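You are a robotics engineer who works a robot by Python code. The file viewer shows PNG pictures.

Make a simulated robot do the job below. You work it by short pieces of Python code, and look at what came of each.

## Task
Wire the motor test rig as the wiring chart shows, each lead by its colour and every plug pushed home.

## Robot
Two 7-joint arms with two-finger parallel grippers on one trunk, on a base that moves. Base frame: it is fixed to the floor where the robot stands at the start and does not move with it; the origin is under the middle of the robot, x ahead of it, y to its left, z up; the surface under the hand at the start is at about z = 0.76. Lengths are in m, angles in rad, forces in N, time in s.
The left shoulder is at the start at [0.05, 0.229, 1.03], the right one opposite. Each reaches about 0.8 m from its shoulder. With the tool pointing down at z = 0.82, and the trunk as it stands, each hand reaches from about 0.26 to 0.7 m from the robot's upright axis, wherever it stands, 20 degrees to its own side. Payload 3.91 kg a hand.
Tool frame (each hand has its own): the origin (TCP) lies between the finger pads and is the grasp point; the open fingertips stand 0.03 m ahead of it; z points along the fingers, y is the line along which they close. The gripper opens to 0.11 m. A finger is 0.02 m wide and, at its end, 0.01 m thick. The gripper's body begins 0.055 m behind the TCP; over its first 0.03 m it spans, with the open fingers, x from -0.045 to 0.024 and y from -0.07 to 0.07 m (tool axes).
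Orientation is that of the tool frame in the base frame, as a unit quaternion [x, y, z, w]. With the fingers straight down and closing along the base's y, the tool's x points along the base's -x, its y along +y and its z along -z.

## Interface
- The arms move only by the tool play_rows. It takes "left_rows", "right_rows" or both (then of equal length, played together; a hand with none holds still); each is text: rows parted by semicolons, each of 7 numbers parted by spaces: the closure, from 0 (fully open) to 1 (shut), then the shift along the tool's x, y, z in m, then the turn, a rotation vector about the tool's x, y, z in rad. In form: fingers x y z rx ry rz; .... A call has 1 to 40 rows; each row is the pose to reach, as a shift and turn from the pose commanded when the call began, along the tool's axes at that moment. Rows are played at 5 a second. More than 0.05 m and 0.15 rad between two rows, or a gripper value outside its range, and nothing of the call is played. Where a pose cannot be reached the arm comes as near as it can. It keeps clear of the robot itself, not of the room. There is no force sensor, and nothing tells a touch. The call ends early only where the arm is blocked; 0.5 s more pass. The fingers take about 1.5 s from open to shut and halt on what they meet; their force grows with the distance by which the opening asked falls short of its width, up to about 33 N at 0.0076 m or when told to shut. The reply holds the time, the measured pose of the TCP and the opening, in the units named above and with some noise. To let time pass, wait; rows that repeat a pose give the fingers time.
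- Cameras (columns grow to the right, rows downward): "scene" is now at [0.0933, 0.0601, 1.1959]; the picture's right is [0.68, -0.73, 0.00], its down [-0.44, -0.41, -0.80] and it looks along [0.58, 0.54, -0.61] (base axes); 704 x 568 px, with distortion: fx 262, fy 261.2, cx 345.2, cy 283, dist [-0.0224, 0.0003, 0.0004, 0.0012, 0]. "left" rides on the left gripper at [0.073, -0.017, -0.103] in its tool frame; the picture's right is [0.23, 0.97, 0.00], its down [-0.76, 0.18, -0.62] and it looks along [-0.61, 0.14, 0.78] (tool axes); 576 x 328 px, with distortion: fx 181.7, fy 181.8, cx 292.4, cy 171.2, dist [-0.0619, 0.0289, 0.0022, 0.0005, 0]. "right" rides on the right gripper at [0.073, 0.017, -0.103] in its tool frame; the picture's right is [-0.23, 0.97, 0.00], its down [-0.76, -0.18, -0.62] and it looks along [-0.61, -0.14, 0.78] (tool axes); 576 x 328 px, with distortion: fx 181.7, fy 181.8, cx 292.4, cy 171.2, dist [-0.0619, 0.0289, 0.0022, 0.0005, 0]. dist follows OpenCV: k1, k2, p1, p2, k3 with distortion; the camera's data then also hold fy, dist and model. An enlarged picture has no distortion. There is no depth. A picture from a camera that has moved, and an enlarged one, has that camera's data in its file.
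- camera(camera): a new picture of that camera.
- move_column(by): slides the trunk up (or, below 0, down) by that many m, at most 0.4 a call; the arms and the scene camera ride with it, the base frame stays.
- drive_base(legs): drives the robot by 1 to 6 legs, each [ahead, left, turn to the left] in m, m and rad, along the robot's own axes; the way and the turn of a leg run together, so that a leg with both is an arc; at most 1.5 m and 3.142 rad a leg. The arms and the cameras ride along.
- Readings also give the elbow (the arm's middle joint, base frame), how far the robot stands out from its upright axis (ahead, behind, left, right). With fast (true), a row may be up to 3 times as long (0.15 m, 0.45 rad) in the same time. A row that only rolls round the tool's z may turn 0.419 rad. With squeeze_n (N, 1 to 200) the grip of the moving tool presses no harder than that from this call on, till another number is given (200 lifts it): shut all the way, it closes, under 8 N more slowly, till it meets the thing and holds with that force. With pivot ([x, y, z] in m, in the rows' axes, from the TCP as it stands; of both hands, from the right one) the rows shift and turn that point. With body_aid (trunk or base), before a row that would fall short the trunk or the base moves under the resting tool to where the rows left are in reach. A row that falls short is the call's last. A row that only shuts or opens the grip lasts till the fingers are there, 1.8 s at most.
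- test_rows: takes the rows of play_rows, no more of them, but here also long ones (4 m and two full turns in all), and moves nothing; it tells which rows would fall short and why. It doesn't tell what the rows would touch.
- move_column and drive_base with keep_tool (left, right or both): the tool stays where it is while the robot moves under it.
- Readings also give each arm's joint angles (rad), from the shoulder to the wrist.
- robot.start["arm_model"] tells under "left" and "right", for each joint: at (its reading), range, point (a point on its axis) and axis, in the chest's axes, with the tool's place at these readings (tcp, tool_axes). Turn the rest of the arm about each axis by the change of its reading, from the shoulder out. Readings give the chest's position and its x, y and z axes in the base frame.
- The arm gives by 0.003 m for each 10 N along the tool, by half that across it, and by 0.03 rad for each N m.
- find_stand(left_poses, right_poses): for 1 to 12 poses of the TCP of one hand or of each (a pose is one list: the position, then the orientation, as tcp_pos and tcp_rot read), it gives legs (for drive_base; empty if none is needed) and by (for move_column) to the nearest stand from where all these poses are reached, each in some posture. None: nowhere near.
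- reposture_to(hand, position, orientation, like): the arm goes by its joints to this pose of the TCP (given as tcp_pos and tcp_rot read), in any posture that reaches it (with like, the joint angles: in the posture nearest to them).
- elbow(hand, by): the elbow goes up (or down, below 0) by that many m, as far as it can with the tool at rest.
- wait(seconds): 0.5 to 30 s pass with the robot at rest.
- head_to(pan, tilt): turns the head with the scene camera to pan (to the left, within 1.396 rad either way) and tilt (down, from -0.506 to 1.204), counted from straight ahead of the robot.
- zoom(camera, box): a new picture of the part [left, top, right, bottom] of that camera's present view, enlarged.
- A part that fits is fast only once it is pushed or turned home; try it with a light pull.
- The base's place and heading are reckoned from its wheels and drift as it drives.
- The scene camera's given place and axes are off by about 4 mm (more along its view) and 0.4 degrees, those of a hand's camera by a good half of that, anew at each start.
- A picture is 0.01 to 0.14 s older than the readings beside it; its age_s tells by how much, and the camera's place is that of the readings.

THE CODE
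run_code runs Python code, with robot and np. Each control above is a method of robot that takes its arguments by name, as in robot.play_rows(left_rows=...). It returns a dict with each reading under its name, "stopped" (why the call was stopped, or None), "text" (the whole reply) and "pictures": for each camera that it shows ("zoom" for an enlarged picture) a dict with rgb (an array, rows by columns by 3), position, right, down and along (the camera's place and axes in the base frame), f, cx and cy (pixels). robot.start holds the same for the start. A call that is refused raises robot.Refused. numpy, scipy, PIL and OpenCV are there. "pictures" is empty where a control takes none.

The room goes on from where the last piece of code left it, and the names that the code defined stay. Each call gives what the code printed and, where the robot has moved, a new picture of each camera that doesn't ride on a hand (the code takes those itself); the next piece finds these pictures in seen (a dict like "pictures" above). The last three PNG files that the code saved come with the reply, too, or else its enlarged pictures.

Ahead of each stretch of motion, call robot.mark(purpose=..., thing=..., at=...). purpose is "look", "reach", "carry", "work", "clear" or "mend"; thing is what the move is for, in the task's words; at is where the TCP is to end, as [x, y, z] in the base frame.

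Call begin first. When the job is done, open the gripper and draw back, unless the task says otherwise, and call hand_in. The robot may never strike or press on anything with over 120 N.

Request:
begin()

```text
The code runs in /workdir/runs/start0.
clock: 0.0
left_tcp_pos: [0.3274, 0.4673, 1.0436]
left_tcp_rot: [-0.001, 1.0, 0.001, 0.001]
left_opening: 0.1098
left_joint angles: [0.237, 2.026, 0.044, 1.763, 2.07, -1.758, 0.197]
left_elbow: [0.0355, 0.5086, 1.1713]
right_tcp_pos: [0.4164, 0.0243, 1.0464]
right_tcp_rot: [0.0, 1.0, 0.0, 0.0]
right_opening: 0.11
right_joint angles: [1.976, 0.136, -1.421, 1.405, -1.197, 1.824, -1.794]
right_elbow: [0.3344, -0.2532, 1.1559]
trunk travel left (down, up): [-0.25, 0.253]
robot x, y, heading: [0.0021, 0.0036, -0.003]
stands out: [0.461, 0.295, 0.572, 0.313]
chest position: [-0.0006, 0.0004, 1.0296]
chest axes: [[1.0, 0.0, 0.0], [0.0, 1.0, 0.0], [0.0, 0.0, 1.0]]
head pan, tilt: [0.754, 0.651]
at 0 s; pictures: scene
```

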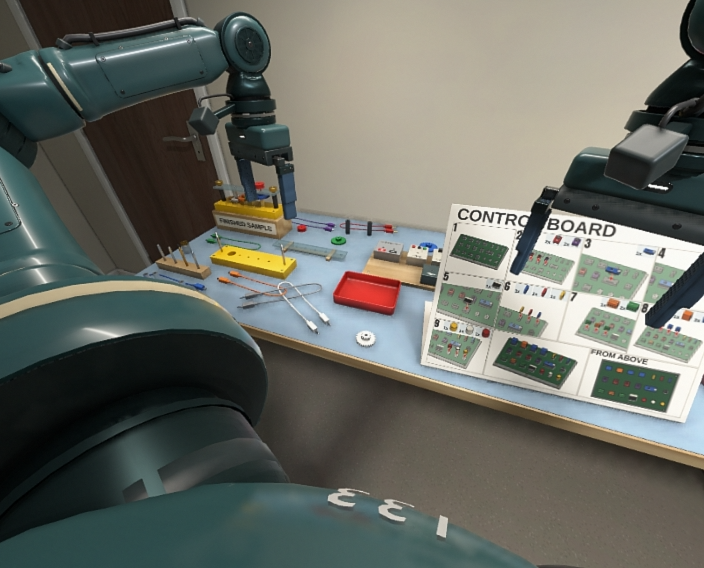

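```python
from PIL import Image
import cv2
print(robot.start.keys())
print(robot.start['arm_model'])
def save(p,name):
    Image.fromarray(np.asarray(p['rgb']).astype(np.uint8)).save(name)
r=robot.zoom(camera='scene',box=[130,160,450,400])
print(r['text'])
save(r['pictures']['zoom'],'z1.png')
print({k:v for k,v in r['pictures']['zoom'].items() if k!='rgb'})
r=robot.zoom(camera='scene',box=[330,190,470,320]);save(r['pictures']['zoom'],'z2.png')
```

```text
dict_keys(['stopped', 'text', 'clock', 'left_tcp_pos', 'left_tcp_rot', 'left_opening', 'left_joint angles', 'left_elbow', 'right_tcp_pos', 'right_tcp_rot', 'right_opening', 'right_joint angles', 'right_elbow', 'trunk travel left (down, up)', 'robot x, y, heading', 'stands out', 'chest position', 'chest axes', 'head pan, tilt', 'pictures', 'arm_model'])
{'left': {'at': [0.23719, 2.02598, 0.04416, 1.76348, 2.07031, -1.75685, 0.19775], 'range': [[-1.15192, 2.96706], [-0.40143, 2.56563], [-2.56563, 2.56563], [0.03491, 2.51327], [-2.86234, 2.86234], [-2.00713, 2.00713], [-3.00197, 3.00197]], 'point': [[0.05, 0.1646, 0.0], [0.05, 0.229, 0.0], [0.0404, 0.3125, 0.0397], [0.0372, 0.507, 0.1379], [0.1314, 0.5063, 0.1653], [0.328, 0.4673, 0.2033], [0.3281, 0.4673, 0.1483]], 'axis': [[0.0, -1.0, 0.0], [0.972, 0.0, 0.235], [0.1033, -0.8982, -0.4274], [0.2538, 0.4392, -0.8618], [-0.9637, 0.1911, -0.1864], [-0.1942, -0.981, -0.0014], [-0.0017, -0.0011, 1.0]], 'slides': [False, False, False, False, False, False, False], 'tcp': [0.3283, 0.4675, 0.0133], 'tool_axes': [[-1.0, -0.0023, -0.0017], [-0.0023, 1.0, 0.0011], [0.0017, 0.0011, -1.0]]}, 'right': {'at': [1.97519, 0.13683, -1.42157, 1.40586, -1.19712, 1.82474, -1.79402], 'range': [[-1.15192, 2.96706], [-0.40143, 2.56563], [-2.56563, 2.56563], [0.03491, 2.51327], [-2.86234, 2.86234],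 [-2.00713, 2.00713], [-3.00197, 3.00197]], 'point': [[0.05, -0.1646, 0.0], [0.05, -0.229, 0.0], [0.1347, -0.2417, 0.0363], [0.3336, -0.2517, 0.1246], [0.372, -0.167, 0.1558], [0.4157, 0.0255, 0.2071], [0.4157, 0.0255, 0.1521]], 'axis': [[0.0, -1.0, 0.0], [0.3935, 0.0, -0.9193], [0.9107, -0.1365, 0.3898], [-0.4078, -0.1473, 0.9011], [0.2143, 0.9439, 0.2513], [-0.9752, 0.2214, 0.0], [0.0, 0.0001, -1.0]], 'slides': [False, False, False, False, False, False, False], 'tcp': [0.4157, 0.0256, 0.0171], 'tool_axes': [[-1.0, 0.0, 0.0], [0.0, 1.0, 0.0001], [0.0, 0.0001, -1.0]]}}
2.16 times; it has an f, cx and cy of its own
{'position': array([0.0933, 0.0601, 1.1959]), 'right': array([ 0.6848, -0.7287,  0.    ]), 'down': array([-0.4415, -0.415 , -0.7955]), 'along': array([ 0.5797,  0.5448, -0.6059]), 'f': 565.4, 'cx': 476.1, 'cy': 291.7, 'age_s': 0.04}
at 0 s; pictures: z1.png, z2.png
```

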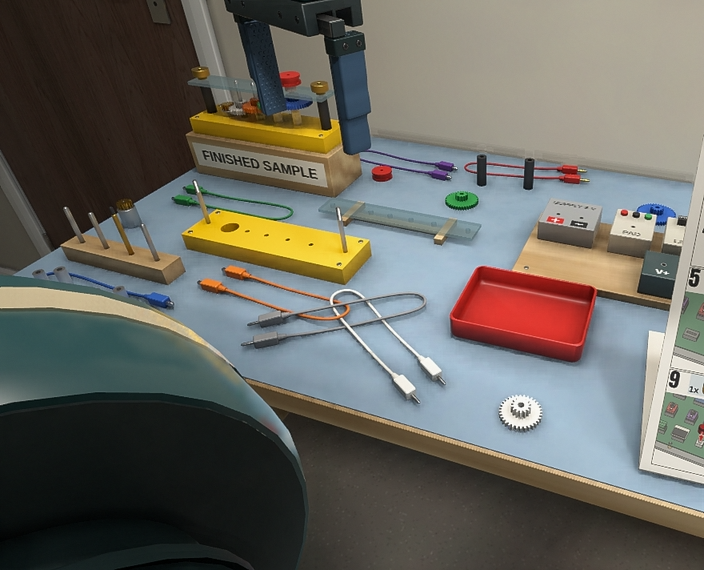

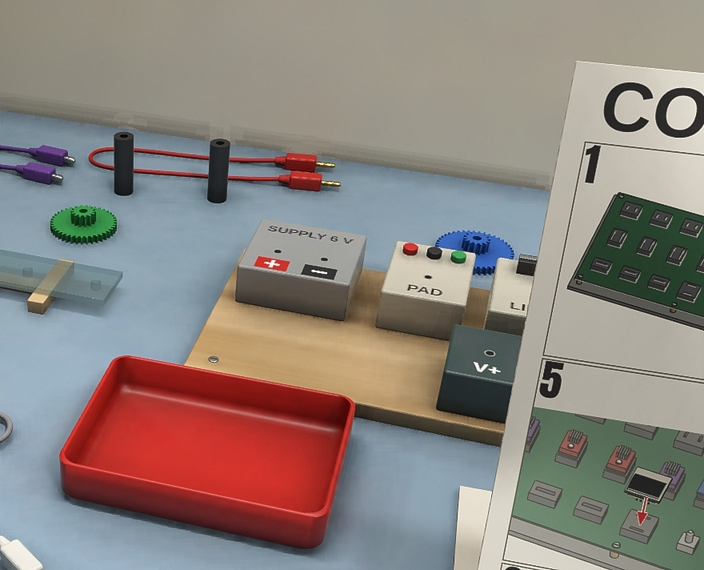

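```python
for c in ['left','right']:
    r=robot.camera(camera=c)
    p=r['pictures'][c]
    print({k:v for k,v in p.items() if k!='rgb'})
    Image.fromarray(p['rgb']).resize((1152,656),Image.LANCZOS).save(c+'.png')
```

```text
{'position': array([0.2547, 0.4499, 1.1462]), 'right': array([-2.299e-01,  9.732e-01,  1.000e-04]), 'down': array([0.7601, 0.1795, 0.6247]), 'along': array([ 0.6079,  0.1438, -0.7809]), 'f': 181.7, 'cx': 292.4, 'cy': 171.2, 'fy': 181.8, 'dist': array([-0.0619,  0.0289,  0.0022,  0.0005,  0.    ]), 'model': 'radial', 'age_s': 0.052}
{'position': array([0.3423, 0.043 , 1.1502]), 'right': array([2.268e-01, 9.740e-01, 4.000e-04]), 'down': array([ 0.7612, -0.1775,  0.6237]), 'along': array([ 0.6075, -0.1411, -0.7817]), 'f': 181.7, 'cx': 292.4, 'cy': 171.2, 'fy': 181.8, 'dist': array([-0.0619,  0.0289,  0.0022,  0.0005,  0.    ]), 'model': 'radial', 'age_s': 0.025}
at 0 s; pictures: left.png, right.png
```

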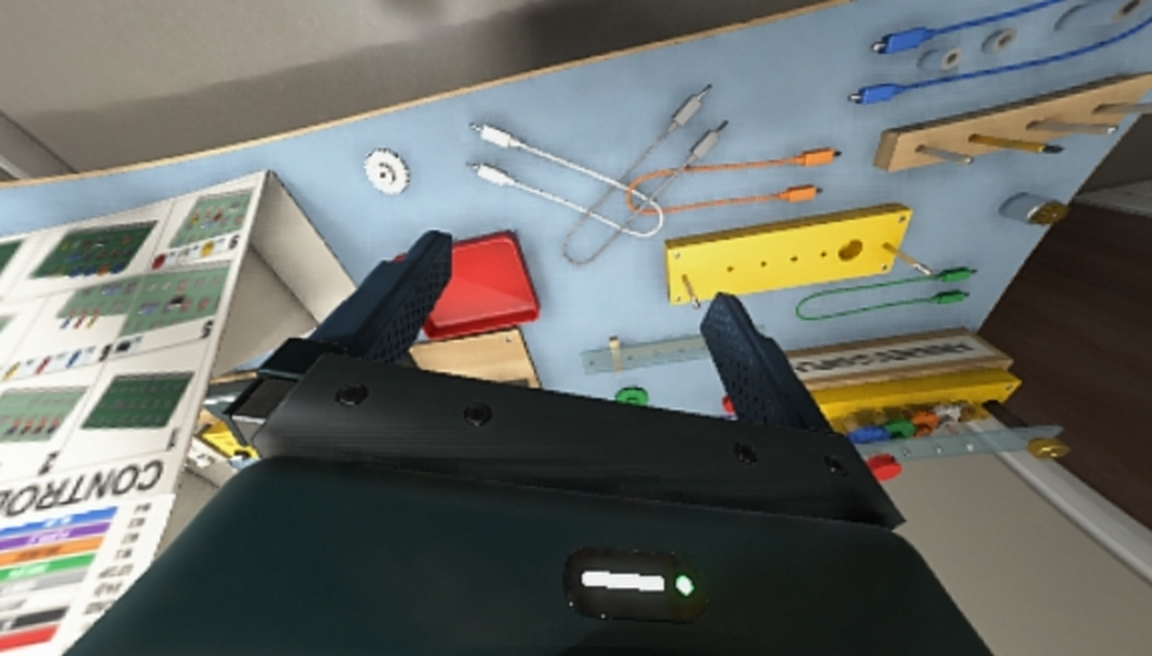

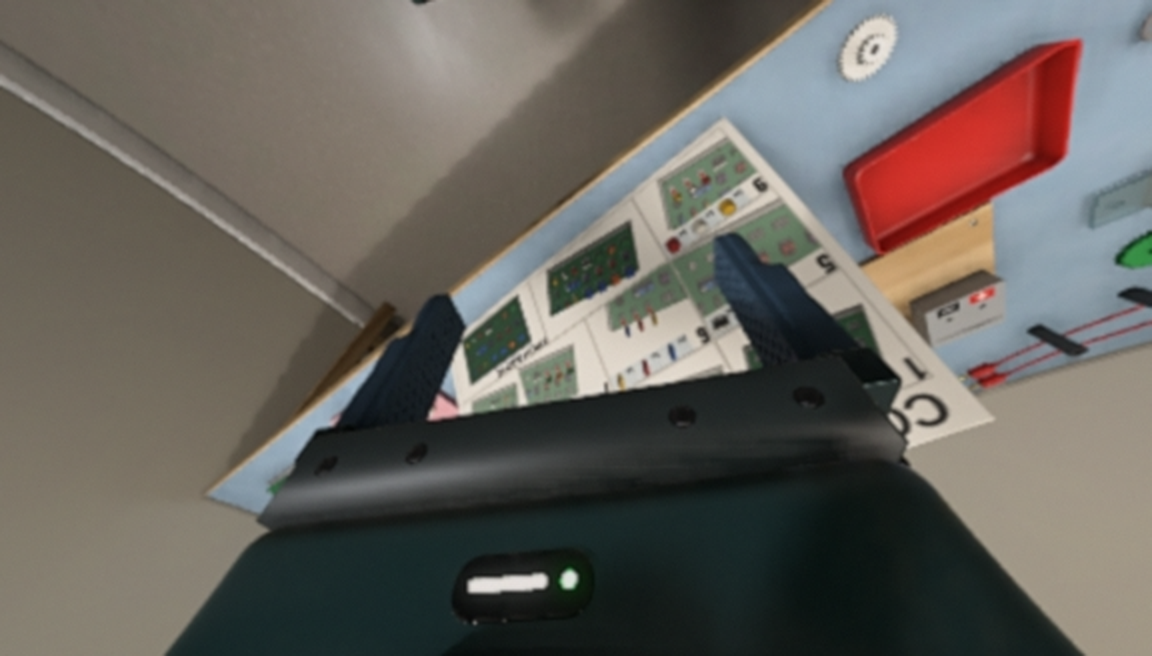

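```python
from scipy.spatial.transform import Rotation as R
np.set_printoptions(precision=4,suppress=True,linewidth=160)
def ray(p,u,v):
    f=p['f']; fy=p.get('fy',f)
    if p.get('dist') is not None:
        K=np.array([[f,0,p['cx']],[0,fy,p['cy']],[0,0,1.]])
        xy=cv2.undistortPoints(np.array([[[u,v]]],float),K,np.array(p['dist'],float)).ravel()
    else: xy=np.array([(u-p['cx'])/f,(v-p['cy'])/fy])
    d=np.array(p['along'])+xy[0]*np.array(p['right'])+xy[1]*np.array(p['down'])
    return np.array(p['position'],float),d/np.linalg.norm(d)
def onz(p,u,v,z=0.76):
    o,d=ray(p,u,v); return o+d*(z-o[2])/d[2]
def proj(p,X):
    X=np.atleast_2d(X)-np.array(p['position'])
    c=np.stack([X@np.array(p['right']),X@np.array(p['down']),X@np.array(p['along'])],1)
    x=c[:,0]/c[:,2];y=c[:,1]/c[:,2]
    if p.get('dist') is not None:
        k1,k2,p1,p2,k3=p['dist'];r2=x*x+y*y;s=1+k1*r2+k2*r2**2+k3*r2**3
        x,y=x*s+2*p1*x*y+p2*(r2+2*x*x),y*s+p1*(r2+2*y*y)+2*p2*x*y
    return np.stack([p['f']*x+p['cx'],p.get('fy',p['f'])*y+p['cy']],1).squeeze()
def tri(rays):
    A=np.zeros((3,3));b=np.zeros(3)
    for o,d in rays:
        M=np.eye(3)-np.outer(d,d);A+=M;b+=M@o
    X=np.linalg.solve(A,b)
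    return X,[float(np.linalg.norm((np.eye(3)-np.outer(d,d))@(X-o))) for o,d in rays]
S0=robot.start['pictures']['scene']
for n,uv in dict(edge1=(240,323),edge2=(400,373),edge3=(700,455),far=(300,208),far2=(440,230),gear=(366,339),chartBL=(421,364),chartBR=(686,423),tray=(366,296),supply=(388,256),board=(363,272),white=(312,326),grey=(243,305),orange=(225,280),blue=(200,288),green=(213,240),purple=(328,226),red=(390,230)).items():
    print(n,onz(S0,*uv))
r=robot.zoom(camera='left',box=[0,170,160,328]); save(r['pictures']['zoom'],'z1.png')
```

```text
edge1 [0.2341 0.5241 0.76  ]
edge2 [0.3757 0.1832 0.76  ]
edge3 [ 0.5638 -0.2336  0.76  ]
far [0.774  0.9749 0.76  ]
far2 [0.9947 0.4185 0.76  ]
gear [0.396  0.2835 0.76  ]
chartBL [0.4207 0.1645 0.76  ]
chartBR [ 0.6168 -0.2203  0.76  ]
tray [0.5066 0.375  0.76  ]
supply [0.7071 0.4502 0.76  ]
board [0.5843 0.4506 0.76  ]
white [0.3417 0.3966 0.76  ]
grey [0.2707 0.5752 0.76  ]
orange [0.2896 0.7075 0.76  ]
blue [0.2254 0.7228 0.76  ]
green [0.3735 0.9658 0.76  ]
purple [0.7301 0.7497 0.76  ]
red [0.8651 0.555  0.76  ]
at 0 s; pictures: z1.png
```

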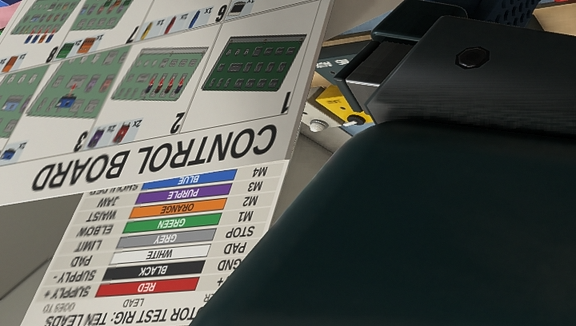

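```python
robot.mark(purpose='look',thing='motor test rig and wiring chart',at=[0.327,0.467,1.28])
r=robot.move_column(by=0.24)
print(r['text'])
r=robot.head_to(pan=0.35,tilt=0.7)
print(r['text'])
```

```text
clock: 3.6
left_tcp_pos: [0.3285, 0.4669, 1.2833]
left_tcp_rot: [-0.001, 1.0, 0.0, 0.001]
left_opening: 0.1098
left_joint angles: [0.239, 2.026, 0.042, 1.765, 2.07, -1.756, 0.197]
left_elbow: [0.035, 0.507, 1.4058]
right_tcp_pos: [0.4143, 0.0265, 1.2874]
right_tcp_rot: [0.0, 1.0, 0.0, 0.0]
right_opening: 0.11
right_joint angles: [1.974, 0.138, -1.419, 1.407, -1.199, 1.826, -1.794]
right_elbow: [0.3344, -0.2501, 1.3917]
trunk travel left (down, up): [-0.49, 0.013]
robot x, y, heading: [0.0021, 0.0036, -0.003]
stands out: [0.461, 0.295, 0.572, 0.313]
chest position: [-0.0002, 0.0006, 1.2703]
chest axes: [[1.0, 0.0, 0.0], [0.0, 1.0, 0.0], [0.0, 0.0, 1.0]]
head pan, tilt: [0.754, 0.651]
clock: 4.9
left_tcp_pos: [0.3285, 0.4669, 1.2838]
left_tcp_rot: [-0.001, 1.0, 0.001, 0.001]
left_opening: 0.1098
left_joint angles: [0.239, 2.026, 0.042, 1.765, 2.072, -1.756, 0.197]
left_elbow: [0.0351, 0.5064, 1.4069]
right_tcp_pos: [0.4143, 0.0266, 1.2878]
right_tcp_rot: [0.0, 1.0, 0.0, 0.0]
right_opening: 0.11
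right_joint angles: [1.974, 0.136, -1.419, 1.405, -1.199, 1.827, -1.794]
right_elbow: [0.3344, -0.2501, 1.3917]
trunk travel left (down, up): [-0.49, 0.013]
robot x, y, heading: [0.0021, 0.0036, -0.003]
stands out: [0.461, 0.295, 0.572, 0.313]
chest position: [-0.0002, 0.0006, 1.2704]
chest axes: [[1.0, 0.0, 0.0], [0.0, 1.0, 0.0], [0.0, 0.0, 1.0]]
head pan, tilt: [0.349, 0.7]
at 5 s; pictures: scene
```

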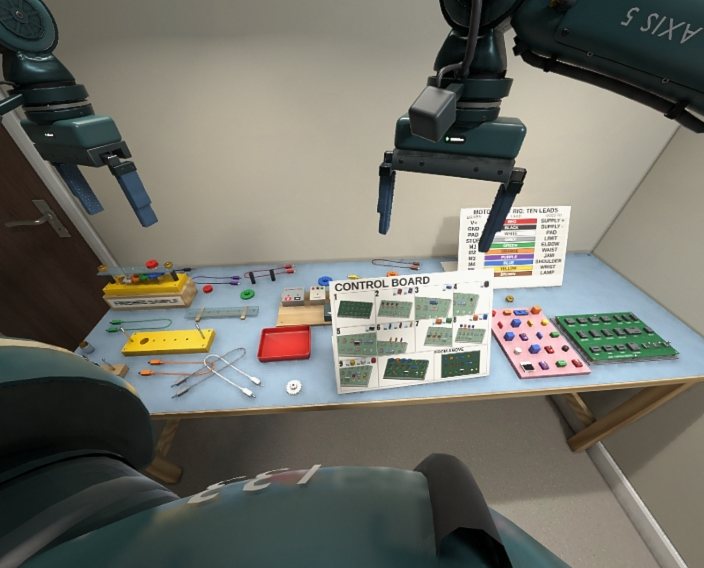

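```python
S1=seen['scene']
r=robot.zoom(camera='scene',box=[450,195,580,300]); save(r['pictures']['zoom'],'z1.png'); Zc=r['pictures']['zoom']
r=robot.zoom(camera='scene',box=[260,240,460,400]); save(r['pictures']['zoom'],'z2.png'); Z2=r['pictures']['zoom']
r=robot.zoom(camera='scene',box=[70,245,290,420]); save(r['pictures']['zoom'],'z3.png'); Z3=r['pictures']['zoom']
```

```text
at 5 s; pictures: z1.png, z2.png, z3.png
```

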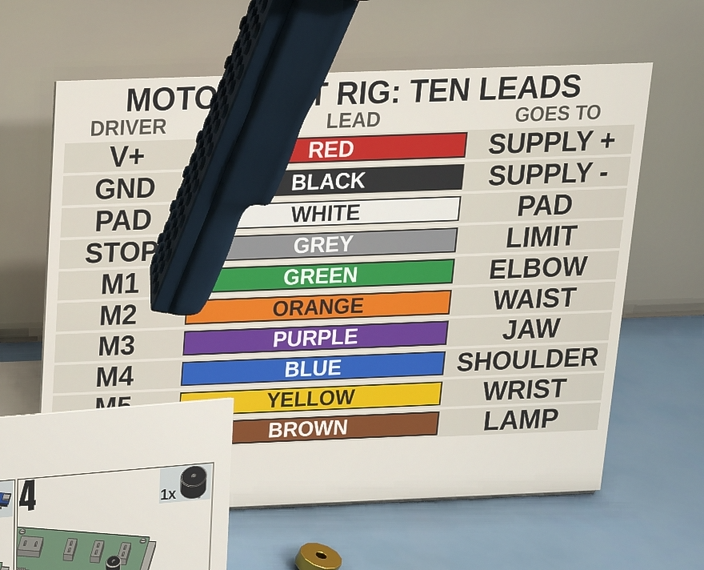

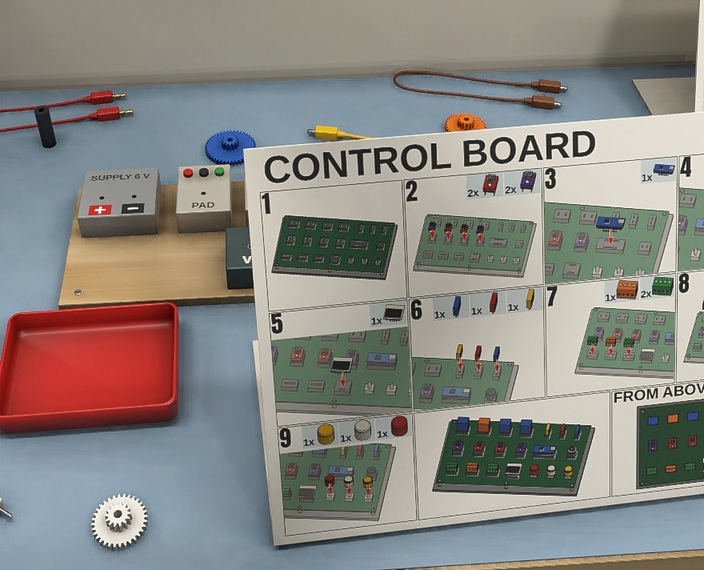

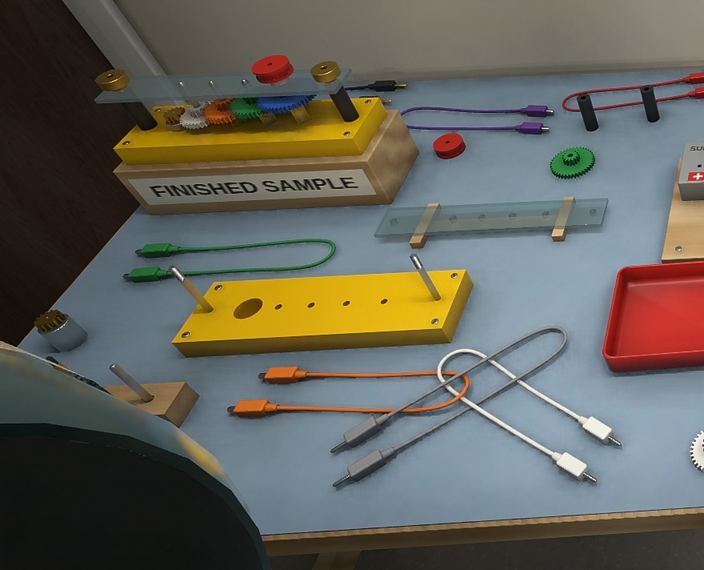

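```python
H1={}
for c in ['left','right']:
    r=robot.camera(camera=c)
    p=r['pictures'][c];H1[c]=p
    Image.fromarray(p['rgb']).resize((1152,656),Image.LANCZOS).save(c+'.png')
```

```text
at 5 s; pictures: left.png, right.png
```

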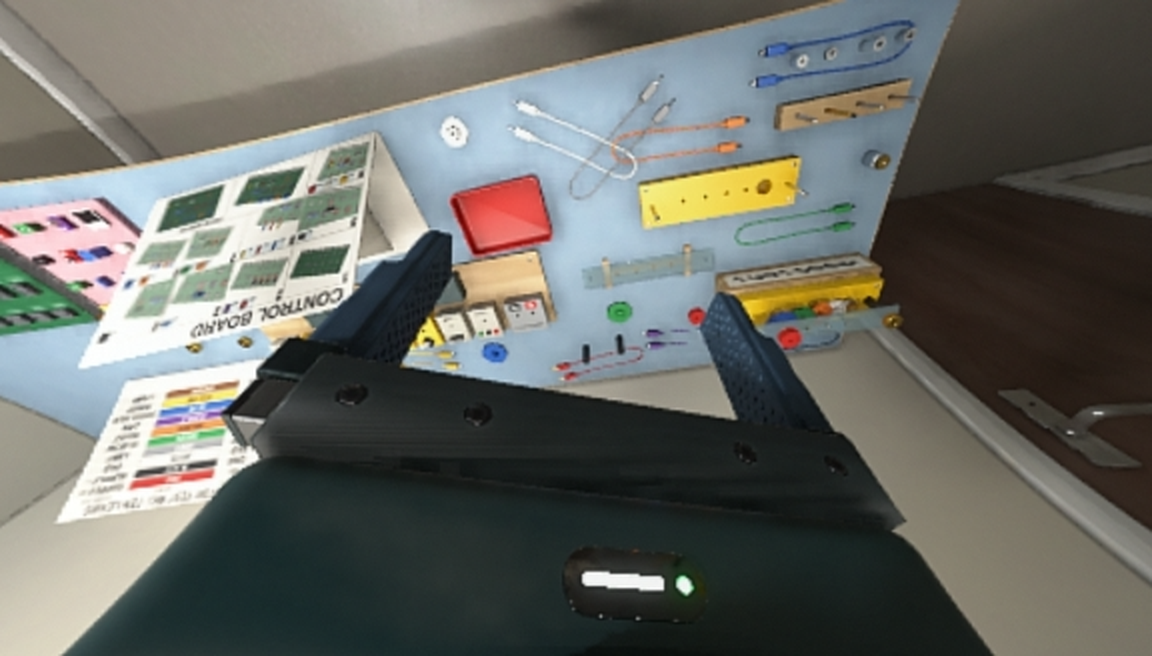

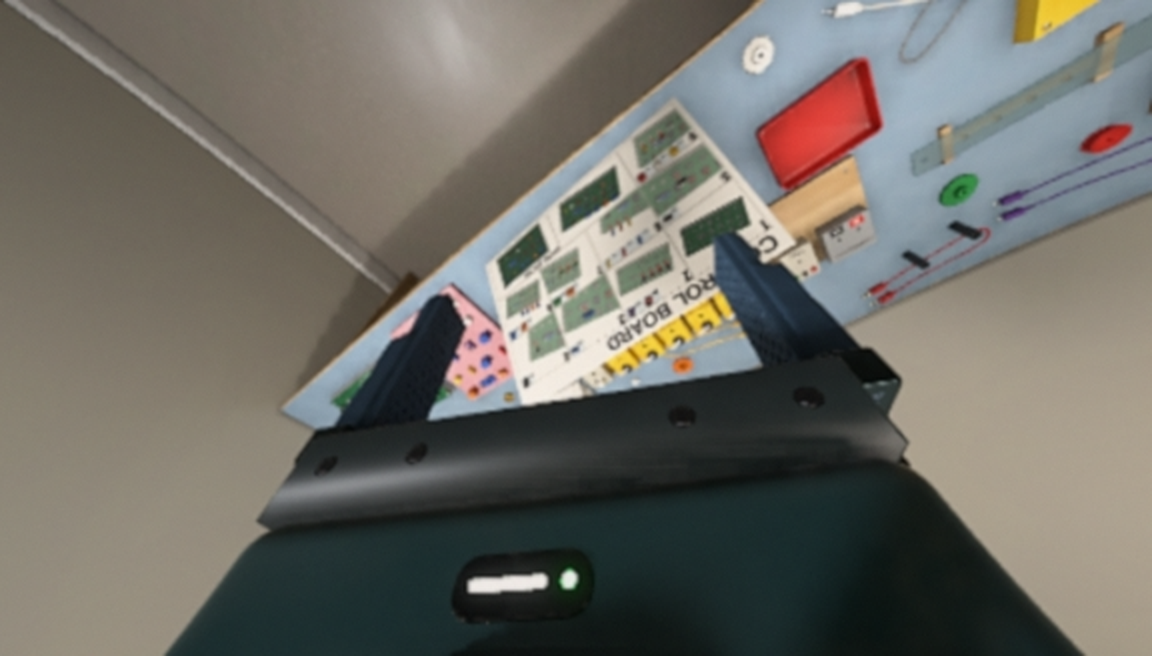

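```python
print('TL',tri([ray(S0,453,204),ray(S1,330,281),ray(H1['left'],348/2,312/2)]))
print('TL',tri([ray(S0,453,204),ray(S1,330,281)]))
print('BL',tri([ray(S0,421,364),ray(S1,338,393.5),ray(H1['left'],374/2,131/2),ray(H1['right'],675/2,98/2)]))
print('BR',tri([ray(S0,686,423),ray(S1,490,375),ray(H1['right'],487/2,265/2)]))
print('TR',tri([ray(S1,493,268),ray(H1['left'],80/2,367/2)]))
print('gear',tri([ray(S0,366,339),ray(S1,294,387),ray(H1['left'],454/2,131/2),ray(H1['right'],759/2,55/2)]))
for n,uv in dict(e1=(160,414),e2=(400,401),e3=(690,376),far1=(120,262),far2=(590,251),boardFL=(276,325),wcBL=(459,288),wcBR=(562,287)).items():
    print(n,onz(S1,*uv))
```

```text
TL (array([0.5504, 0.2288, 1.0303]), [0.0013644764155787148, 0.001008826172643372, 0.0006620022200190841])
TL (array([0.5551, 0.231 , 1.0273]), [0.0004007543237229477, 0.0004007543237226901])
BL (array([0.4107, 0.1599, 0.7752]), [0.0015728098165209126, 0.005031001502247129, 0.0048716813043383, 0.0025341836958761863])
BR (array([ 0.6017, -0.2099,  0.7752]), [0.0025532634504507145, 0.005416835007315699, 0.004892364255822935])
TR (array([ 0.7335, -0.1406,  1.0296]), [0.005903356999930895, 0.00590335699993082])
gear (array([0.3867, 0.2764, 0.7733]), [0.0002545729076571134, 0.006286477252758089, 0.006450046621534281, 0.002596489861211483])
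e1 [0.2157 0.5657 0.76  ]
e2 [0.4594 0.0054 0.76  ]
e3 [ 0.8071 -0.771   0.76  ]
far1 [0.6508 1.3048 0.76  ]
far2 [ 1.4804 -0.7094  0.76  ]
boardFL [0.574 0.445 0.76 ]
wcBL [ 0.9823 -0.1251  0.76  ]
wcBR [ 1.1297 -0.5119  0.76  ]
at 5 s; pictures: none, as the robot has not moved
```

```python
def zoom(cam,box,name=None,rot=False):
    r=robot.zoom(camera=cam,box=[int(b) for b in box]); p=r['pictures']['zoom']
    if name:
        im=Image.fromarray(p['rgb'])
        if cam!='scene': im=im.resize((im.width*2,im.height*2),Image.LANCZOS)
        if rot: im=im.rotate(180)
        im.save(name)
    return p
Za=zoom('right',[270,110,450,212],'z1.png')
Zb=zoom('left',[190,100,370,202],'z2.png')
Zd=zoom('left',[310,0,490,102],'z3.png')
```

```text
at 5 s; pictures: z1.png, z2.png, z3.png
```

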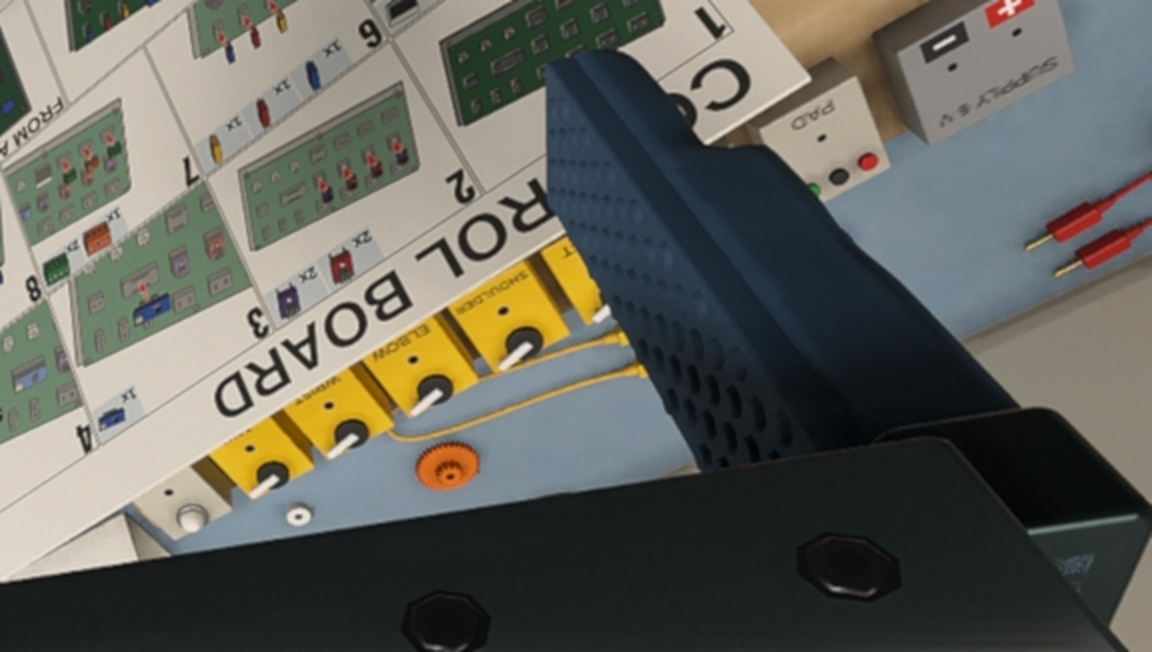

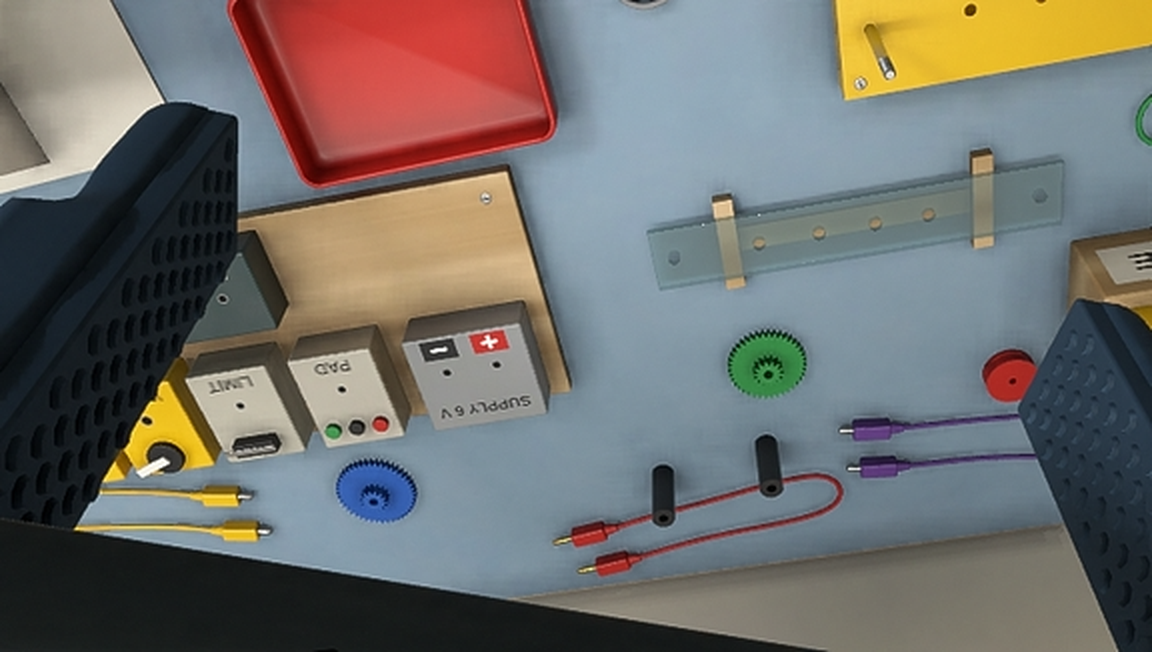

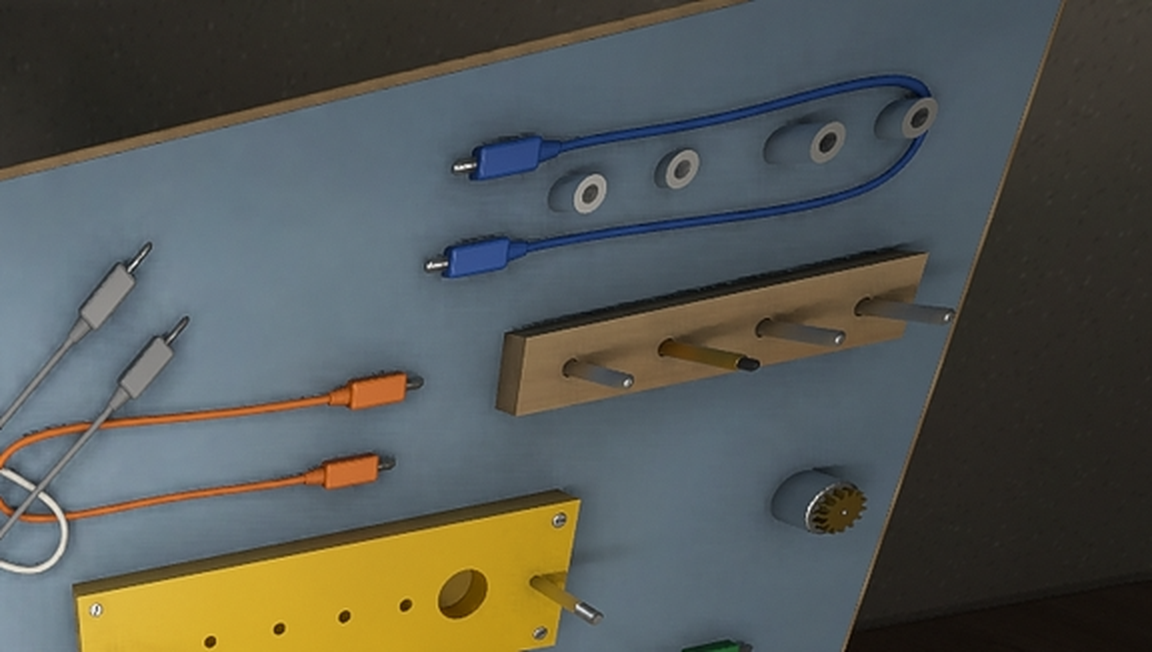

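```python
Ze=zoom('scene',[190,340,270,405],'z1.png')
Zf=zoom('left',[250,32,346,102],'z2.png')
Zg=zoom('scene',[130,345,210,410],'z3.png')
```

```text
at 5 s; pictures: z1.png, z2.png, z3.png
```

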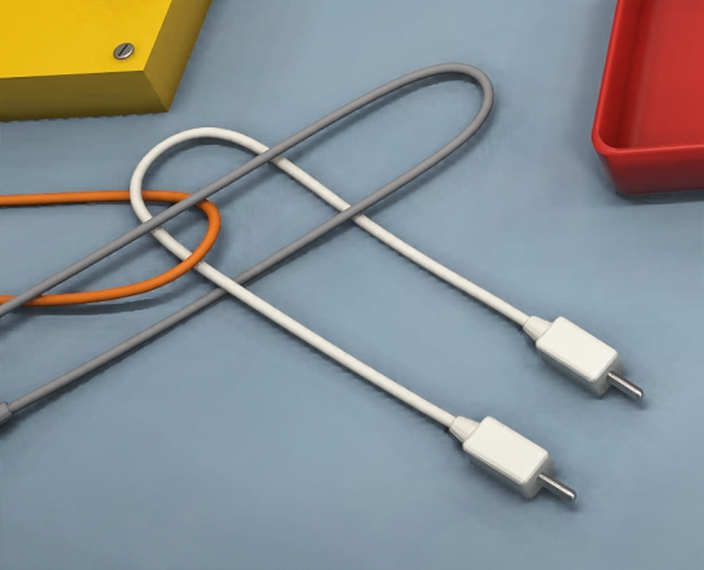

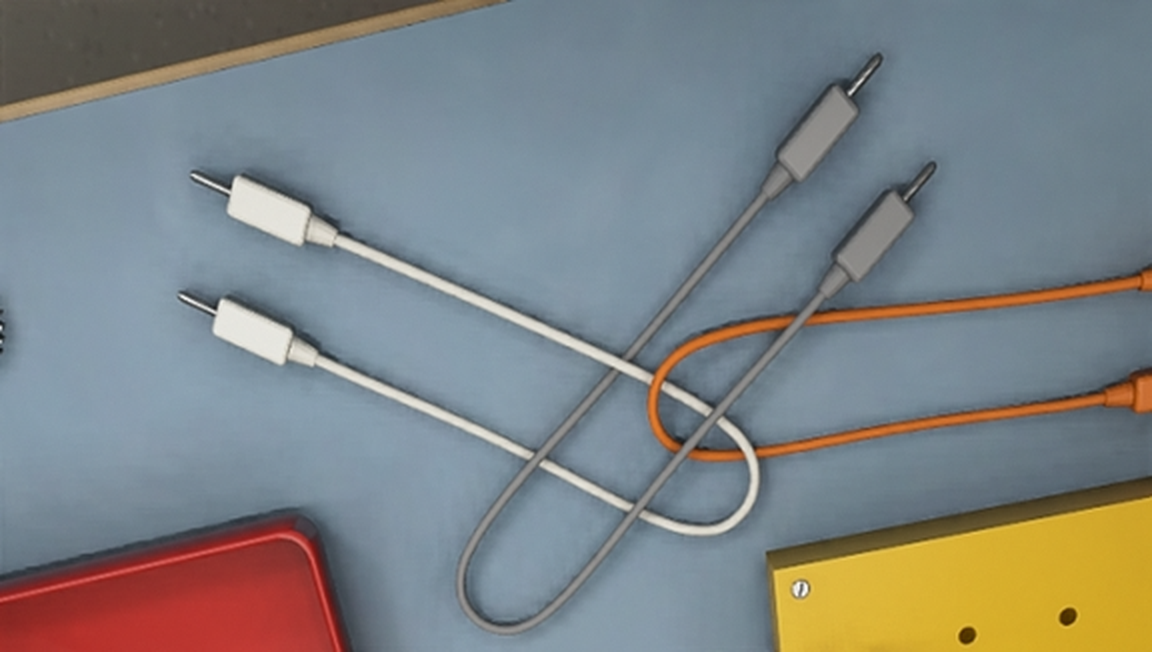

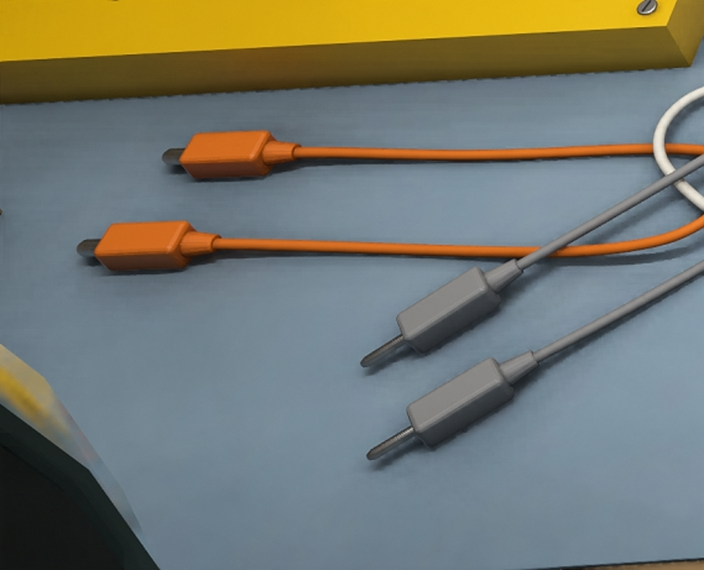

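```python
TH=np.radians(23.9)
def tob(X):
    X=np.asarray(X,float);c,s=np.cos(TH),np.sin(TH)
    return np.stack([c*X[...,0]+s*X[...,1],-s*X[...,0]+c*X[...,1],X[...,2]],-1)
def frb(X):
    X=np.asarray(X,float);c,s=np.cos(TH),np.sin(TH)
    return np.stack([c*X[...,0]-s*X[...,1],s*X[...,0]+c*X[...,1],X[...,2]],-1)
def ortho(p,z,vr,ur,res=0.001):
    vs=np.arange(vr[1],vr[0],-res);us=np.arange(ur[1],ur[0],-res)
    V,U=np.meshgrid(vs,us,indexing='ij')
    X=frb(np.stack([V,U,np.full_like(V,z)],-1)).reshape(-1,3)
    uv=proj(p,X).reshape(V.shape+(2,)).astype(np.float32)
    return cv2.remap(p['rgb'],uv[...,0],uv[...,1],cv2.INTER_CUBIC)
def grid(im,vr,ur,res,step=0.1):
    im=im.copy()
    for v in np.arange(np.ceil(vr[0]/step)*step,vr[1],step):
        y=int((vr[1]-v)/res);cv2.line(im,(0,y),(im.shape[1],y),(255,255,0),1);cv2.putText(im,'%.2f'%v,(2,y-2),0,0.4,(255,255,255),1)
    for u in np.arange(np.ceil(ur[0]/step)*step,ur[1],step):
        x=int((ur[1]-u)/res);cv2.line(im,(x,0),(x,im.shape[0]),(255,255,0),1);cv2.putText(im,'%.2f'%u,(x+2,12),0,0.4,(255,255,255),1)
    return im
# table height from shared features
print('whiteA',tri([ray(Ze,575,497),ray(Zf,193/2,175/2)]))
print('whiteB',tri([ray(Ze,641,395),ray(Zf,180/2,296/2)]))
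print('greyA',tri([ray(Zg,369,457),ray(Zf,879/2,57/2)]))
print('sup+',tri([ray(Z2,103,192),ray(Zb,497/2,365/2),ray(Za,1017/2,32/2)]))
print('pad',tri([ray(Z2,203,192),ray(Zb,341/2,389/2),ray(Za,822/2,138/2)]))
Zl=zoom('scene',[70,235,330,420]);Zr=zoom('scene',[270,235,530,420])
vr=(0.38,1.15);ur=(-0.6,1.05);res=0.0012
a=ortho(Zl,0.77,vr,ur,res);b=ortho(Zr,0.77,vr,ur,res)
m=np.where(a.sum(2,keepdims=True)>0,a,b)
Image.fromarray(grid(m,vr,ur,res)).save('o1.png')
Zh=zoom('left',[200,0,490,200])
Image.fromarray(grid(ortho(Zh,0.77,vr,ur,res),vr,ur,res)).save('o2.png')
```

```text
whiteA (array([0.328 , 0.3572, 0.7754]), [0.004995043443247164, 0.004995043443247257])
whiteB (array([0.362 , 0.3565, 0.7761]), [0.004971637587112004, 0.004971637587112126])
greyA (array([0.2498, 0.5571, 0.78  ]), [0.004528445841505883, 0.004528445841505701])
sup+ (array([0.6616, 0.4413, 0.8132]), [0.011261682731519906, 0.008062506922162852, 0.004708931466659709])
pad (array([0.7019, 0.3504, 0.8105]), [0.00836700275848575, 0.006534035161873639, 0.002836441147980384])
at 5 s; pictures: o1.png, o2.png
```

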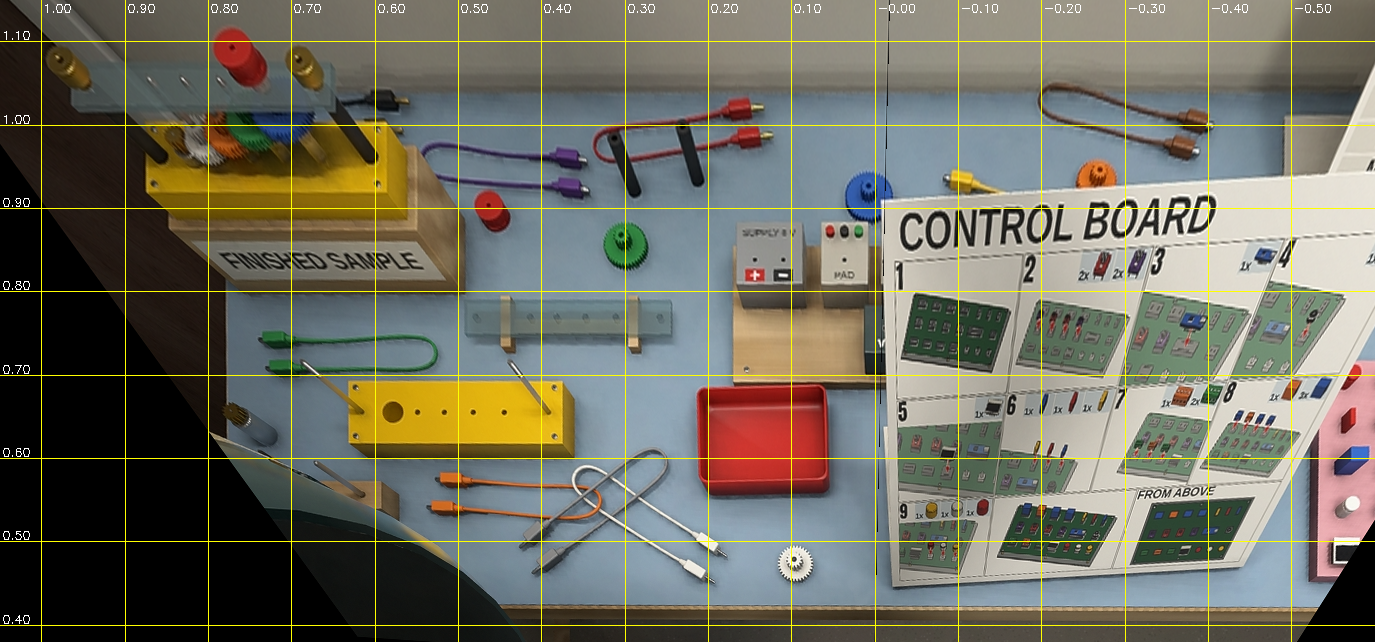

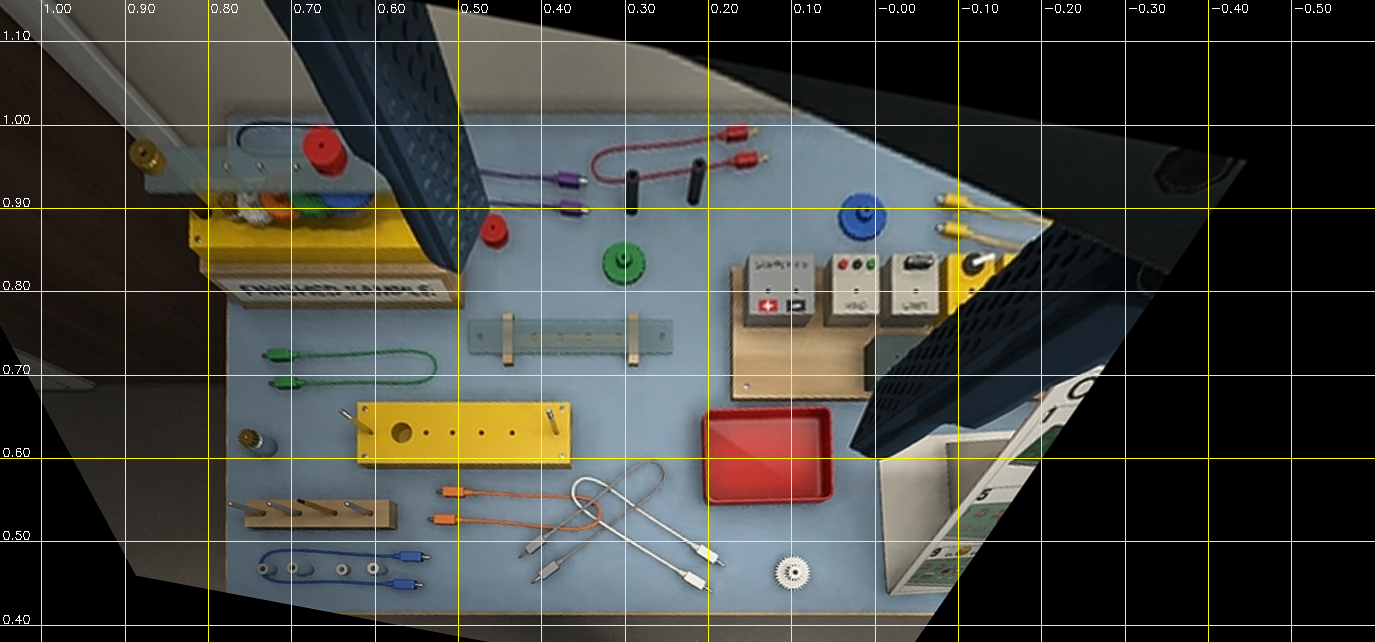

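```python
AM=robot.start['arm_model']
def fk(hand,q):
    m=AM[hand];Rm=np.eye(3);t=np.zeros(3);pts=[];axs=[]
    for i in range(7):
        p=np.array(m['point'][i]);a=np.array(m['axis'][i]);a=a/np.linalg.norm(a)
        pts.append(Rm@p+t);axs.append(Rm@a)
        Ri=R.from_rotvec(a*(q[i]-m['at'][i])).as_matrix()
        t=Rm@(p-Ri@p)+t;Rm=Rm@Ri
    return Rm@np.array(m['tcp'])+t,Rm@np.array(m['tool_axes']).T,np.array(pts),np.array(axs)
for h in ['left','right']:
    p,Rt,pts,axs=fk(h,AM[h]['at']);print(h,p,Rt,np.linalg.norm(np.diff(pts,axis=0),axis=1))
    p,Rt,pts,axs=fk(h,np.zeros(7));print(p,Rt,pts,axs,sep='\n')
z=zoom('right',[120,0,460,120],'z1.png')
z=zoom('scene',[90,360,704,568],'z2.png')
for uv in [(200,0),(250,0),(290,0),(350,0),(400,0)]:
    print(uv,onz(H1['right'],*uv,z=0.0),onz(H1['right'],*uv,z=0.3),onz(H1['right'],*uv,z=0.75))
print('left wall',tob(onz(S1,172,480,0)),tob(onz(S1,580,447,0)))
```

```text
left [0.3283 0.4675 0.0133] [[-1.     -0.0023  0.0017]
 [-0.0023  1.      0.0011]
 [-0.0017  0.0011 -1.    ]] [0.0644 0.093  0.2179 0.0981 0.204  0.055 ]
[ 0.0499  0.229  -0.8   ]
[[-1.      0.0001  0.0001]
 [ 0.0001  1.      0.0001]
 [-0.0001  0.0001 -1.    ]]
[[ 0.05    0.1646  0.    ]
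 [ 0.05    0.229   0.    ]
 [ 0.05    0.229  -0.093 ]
 [ 0.07    0.229  -0.3099]
 [ 0.0499  0.229  -0.406 ]
 [ 0.0499  0.229  -0.61  ]
 [ 0.0499  0.2289 -0.665 ]]
[[ 0.     -1.      0.    ]
 [ 1.      0.      0.    ]
 [-0.0001 -0.0001  1.    ]
 [ 0.     -1.     -0.    ]
 [-0.0001  0.      1.    ]
 [-0.0001 -1.     -0.    ]
 [-0.0001 -0.0001  1.    ]]
right [0.4157 0.0256 0.0171] [[-1.      0.      0.    ]
 [ 0.      1.      0.0001]
 [ 0.      0.0001 -1.    ]] [0.0644 0.093  0.2178 0.0981 0.204  0.055 ]
[ 0.0499 -0.2289 -0.7999]
[[-1.      0.     -0.0001]
 [ 0.      1.     -0.0002]
 [ 0.0001 -0.0002 -1.    ]]
[[ 0.05   -0.1646  0.    ]
 [ 0.05   -0.229   0.    ]
 [ 0.05   -0.229  -0.093 ]
 [ 0.0701 -0.229  -0.3099]
 [ 0.05   -0.229  -0.406 ]
 [ 0.0499 -0.229  -0.6099]
 [ 0.0499 -0.229  -0.6649]]
[[ 0.     -1.      0.    ]
 [-1.      0.     -0.0001]
 [ 0.     -0.0001 -1.    ]
 [-0.     -1.      0.0001]
 [-0.0001 -0.0001 -1.    ]
 [-0.0001 -1.      0.0002]
 [-0.0001 -0.0002 -1.    ]]
(200, 0) [ 0.0843 -0.4409  0.    ] [ 0.1401 -0.3368  0.3   ] [ 0.2238 -0.1806  0.75  ]
(250, 0) [ 0.1484 -0.1631  0.    ] [ 0.1903 -0.119   0.3   ] [ 0.2533 -0.0527  0.75  ]
(290, 0) [0.2001 0.0591 0.    ] [0.2309 0.0553 0.3   ] [0.2771 0.0496 0.75  ]
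(350, 0) [0.2769 0.3924 0.    ] [0.2911 0.3166 0.3   ] [0.3124 0.2029 0.75  ]
(400, 0) [0.3419 0.6687 0.    ] [0.3421 0.5333 0.3   ] [0.3423 0.3301 0.75  ]
left wall [0.4749 0.7461 0.    ] [ 0.4746 -1.2006  0.    ]
at 5 s; pictures: z1.png, z2.png
```

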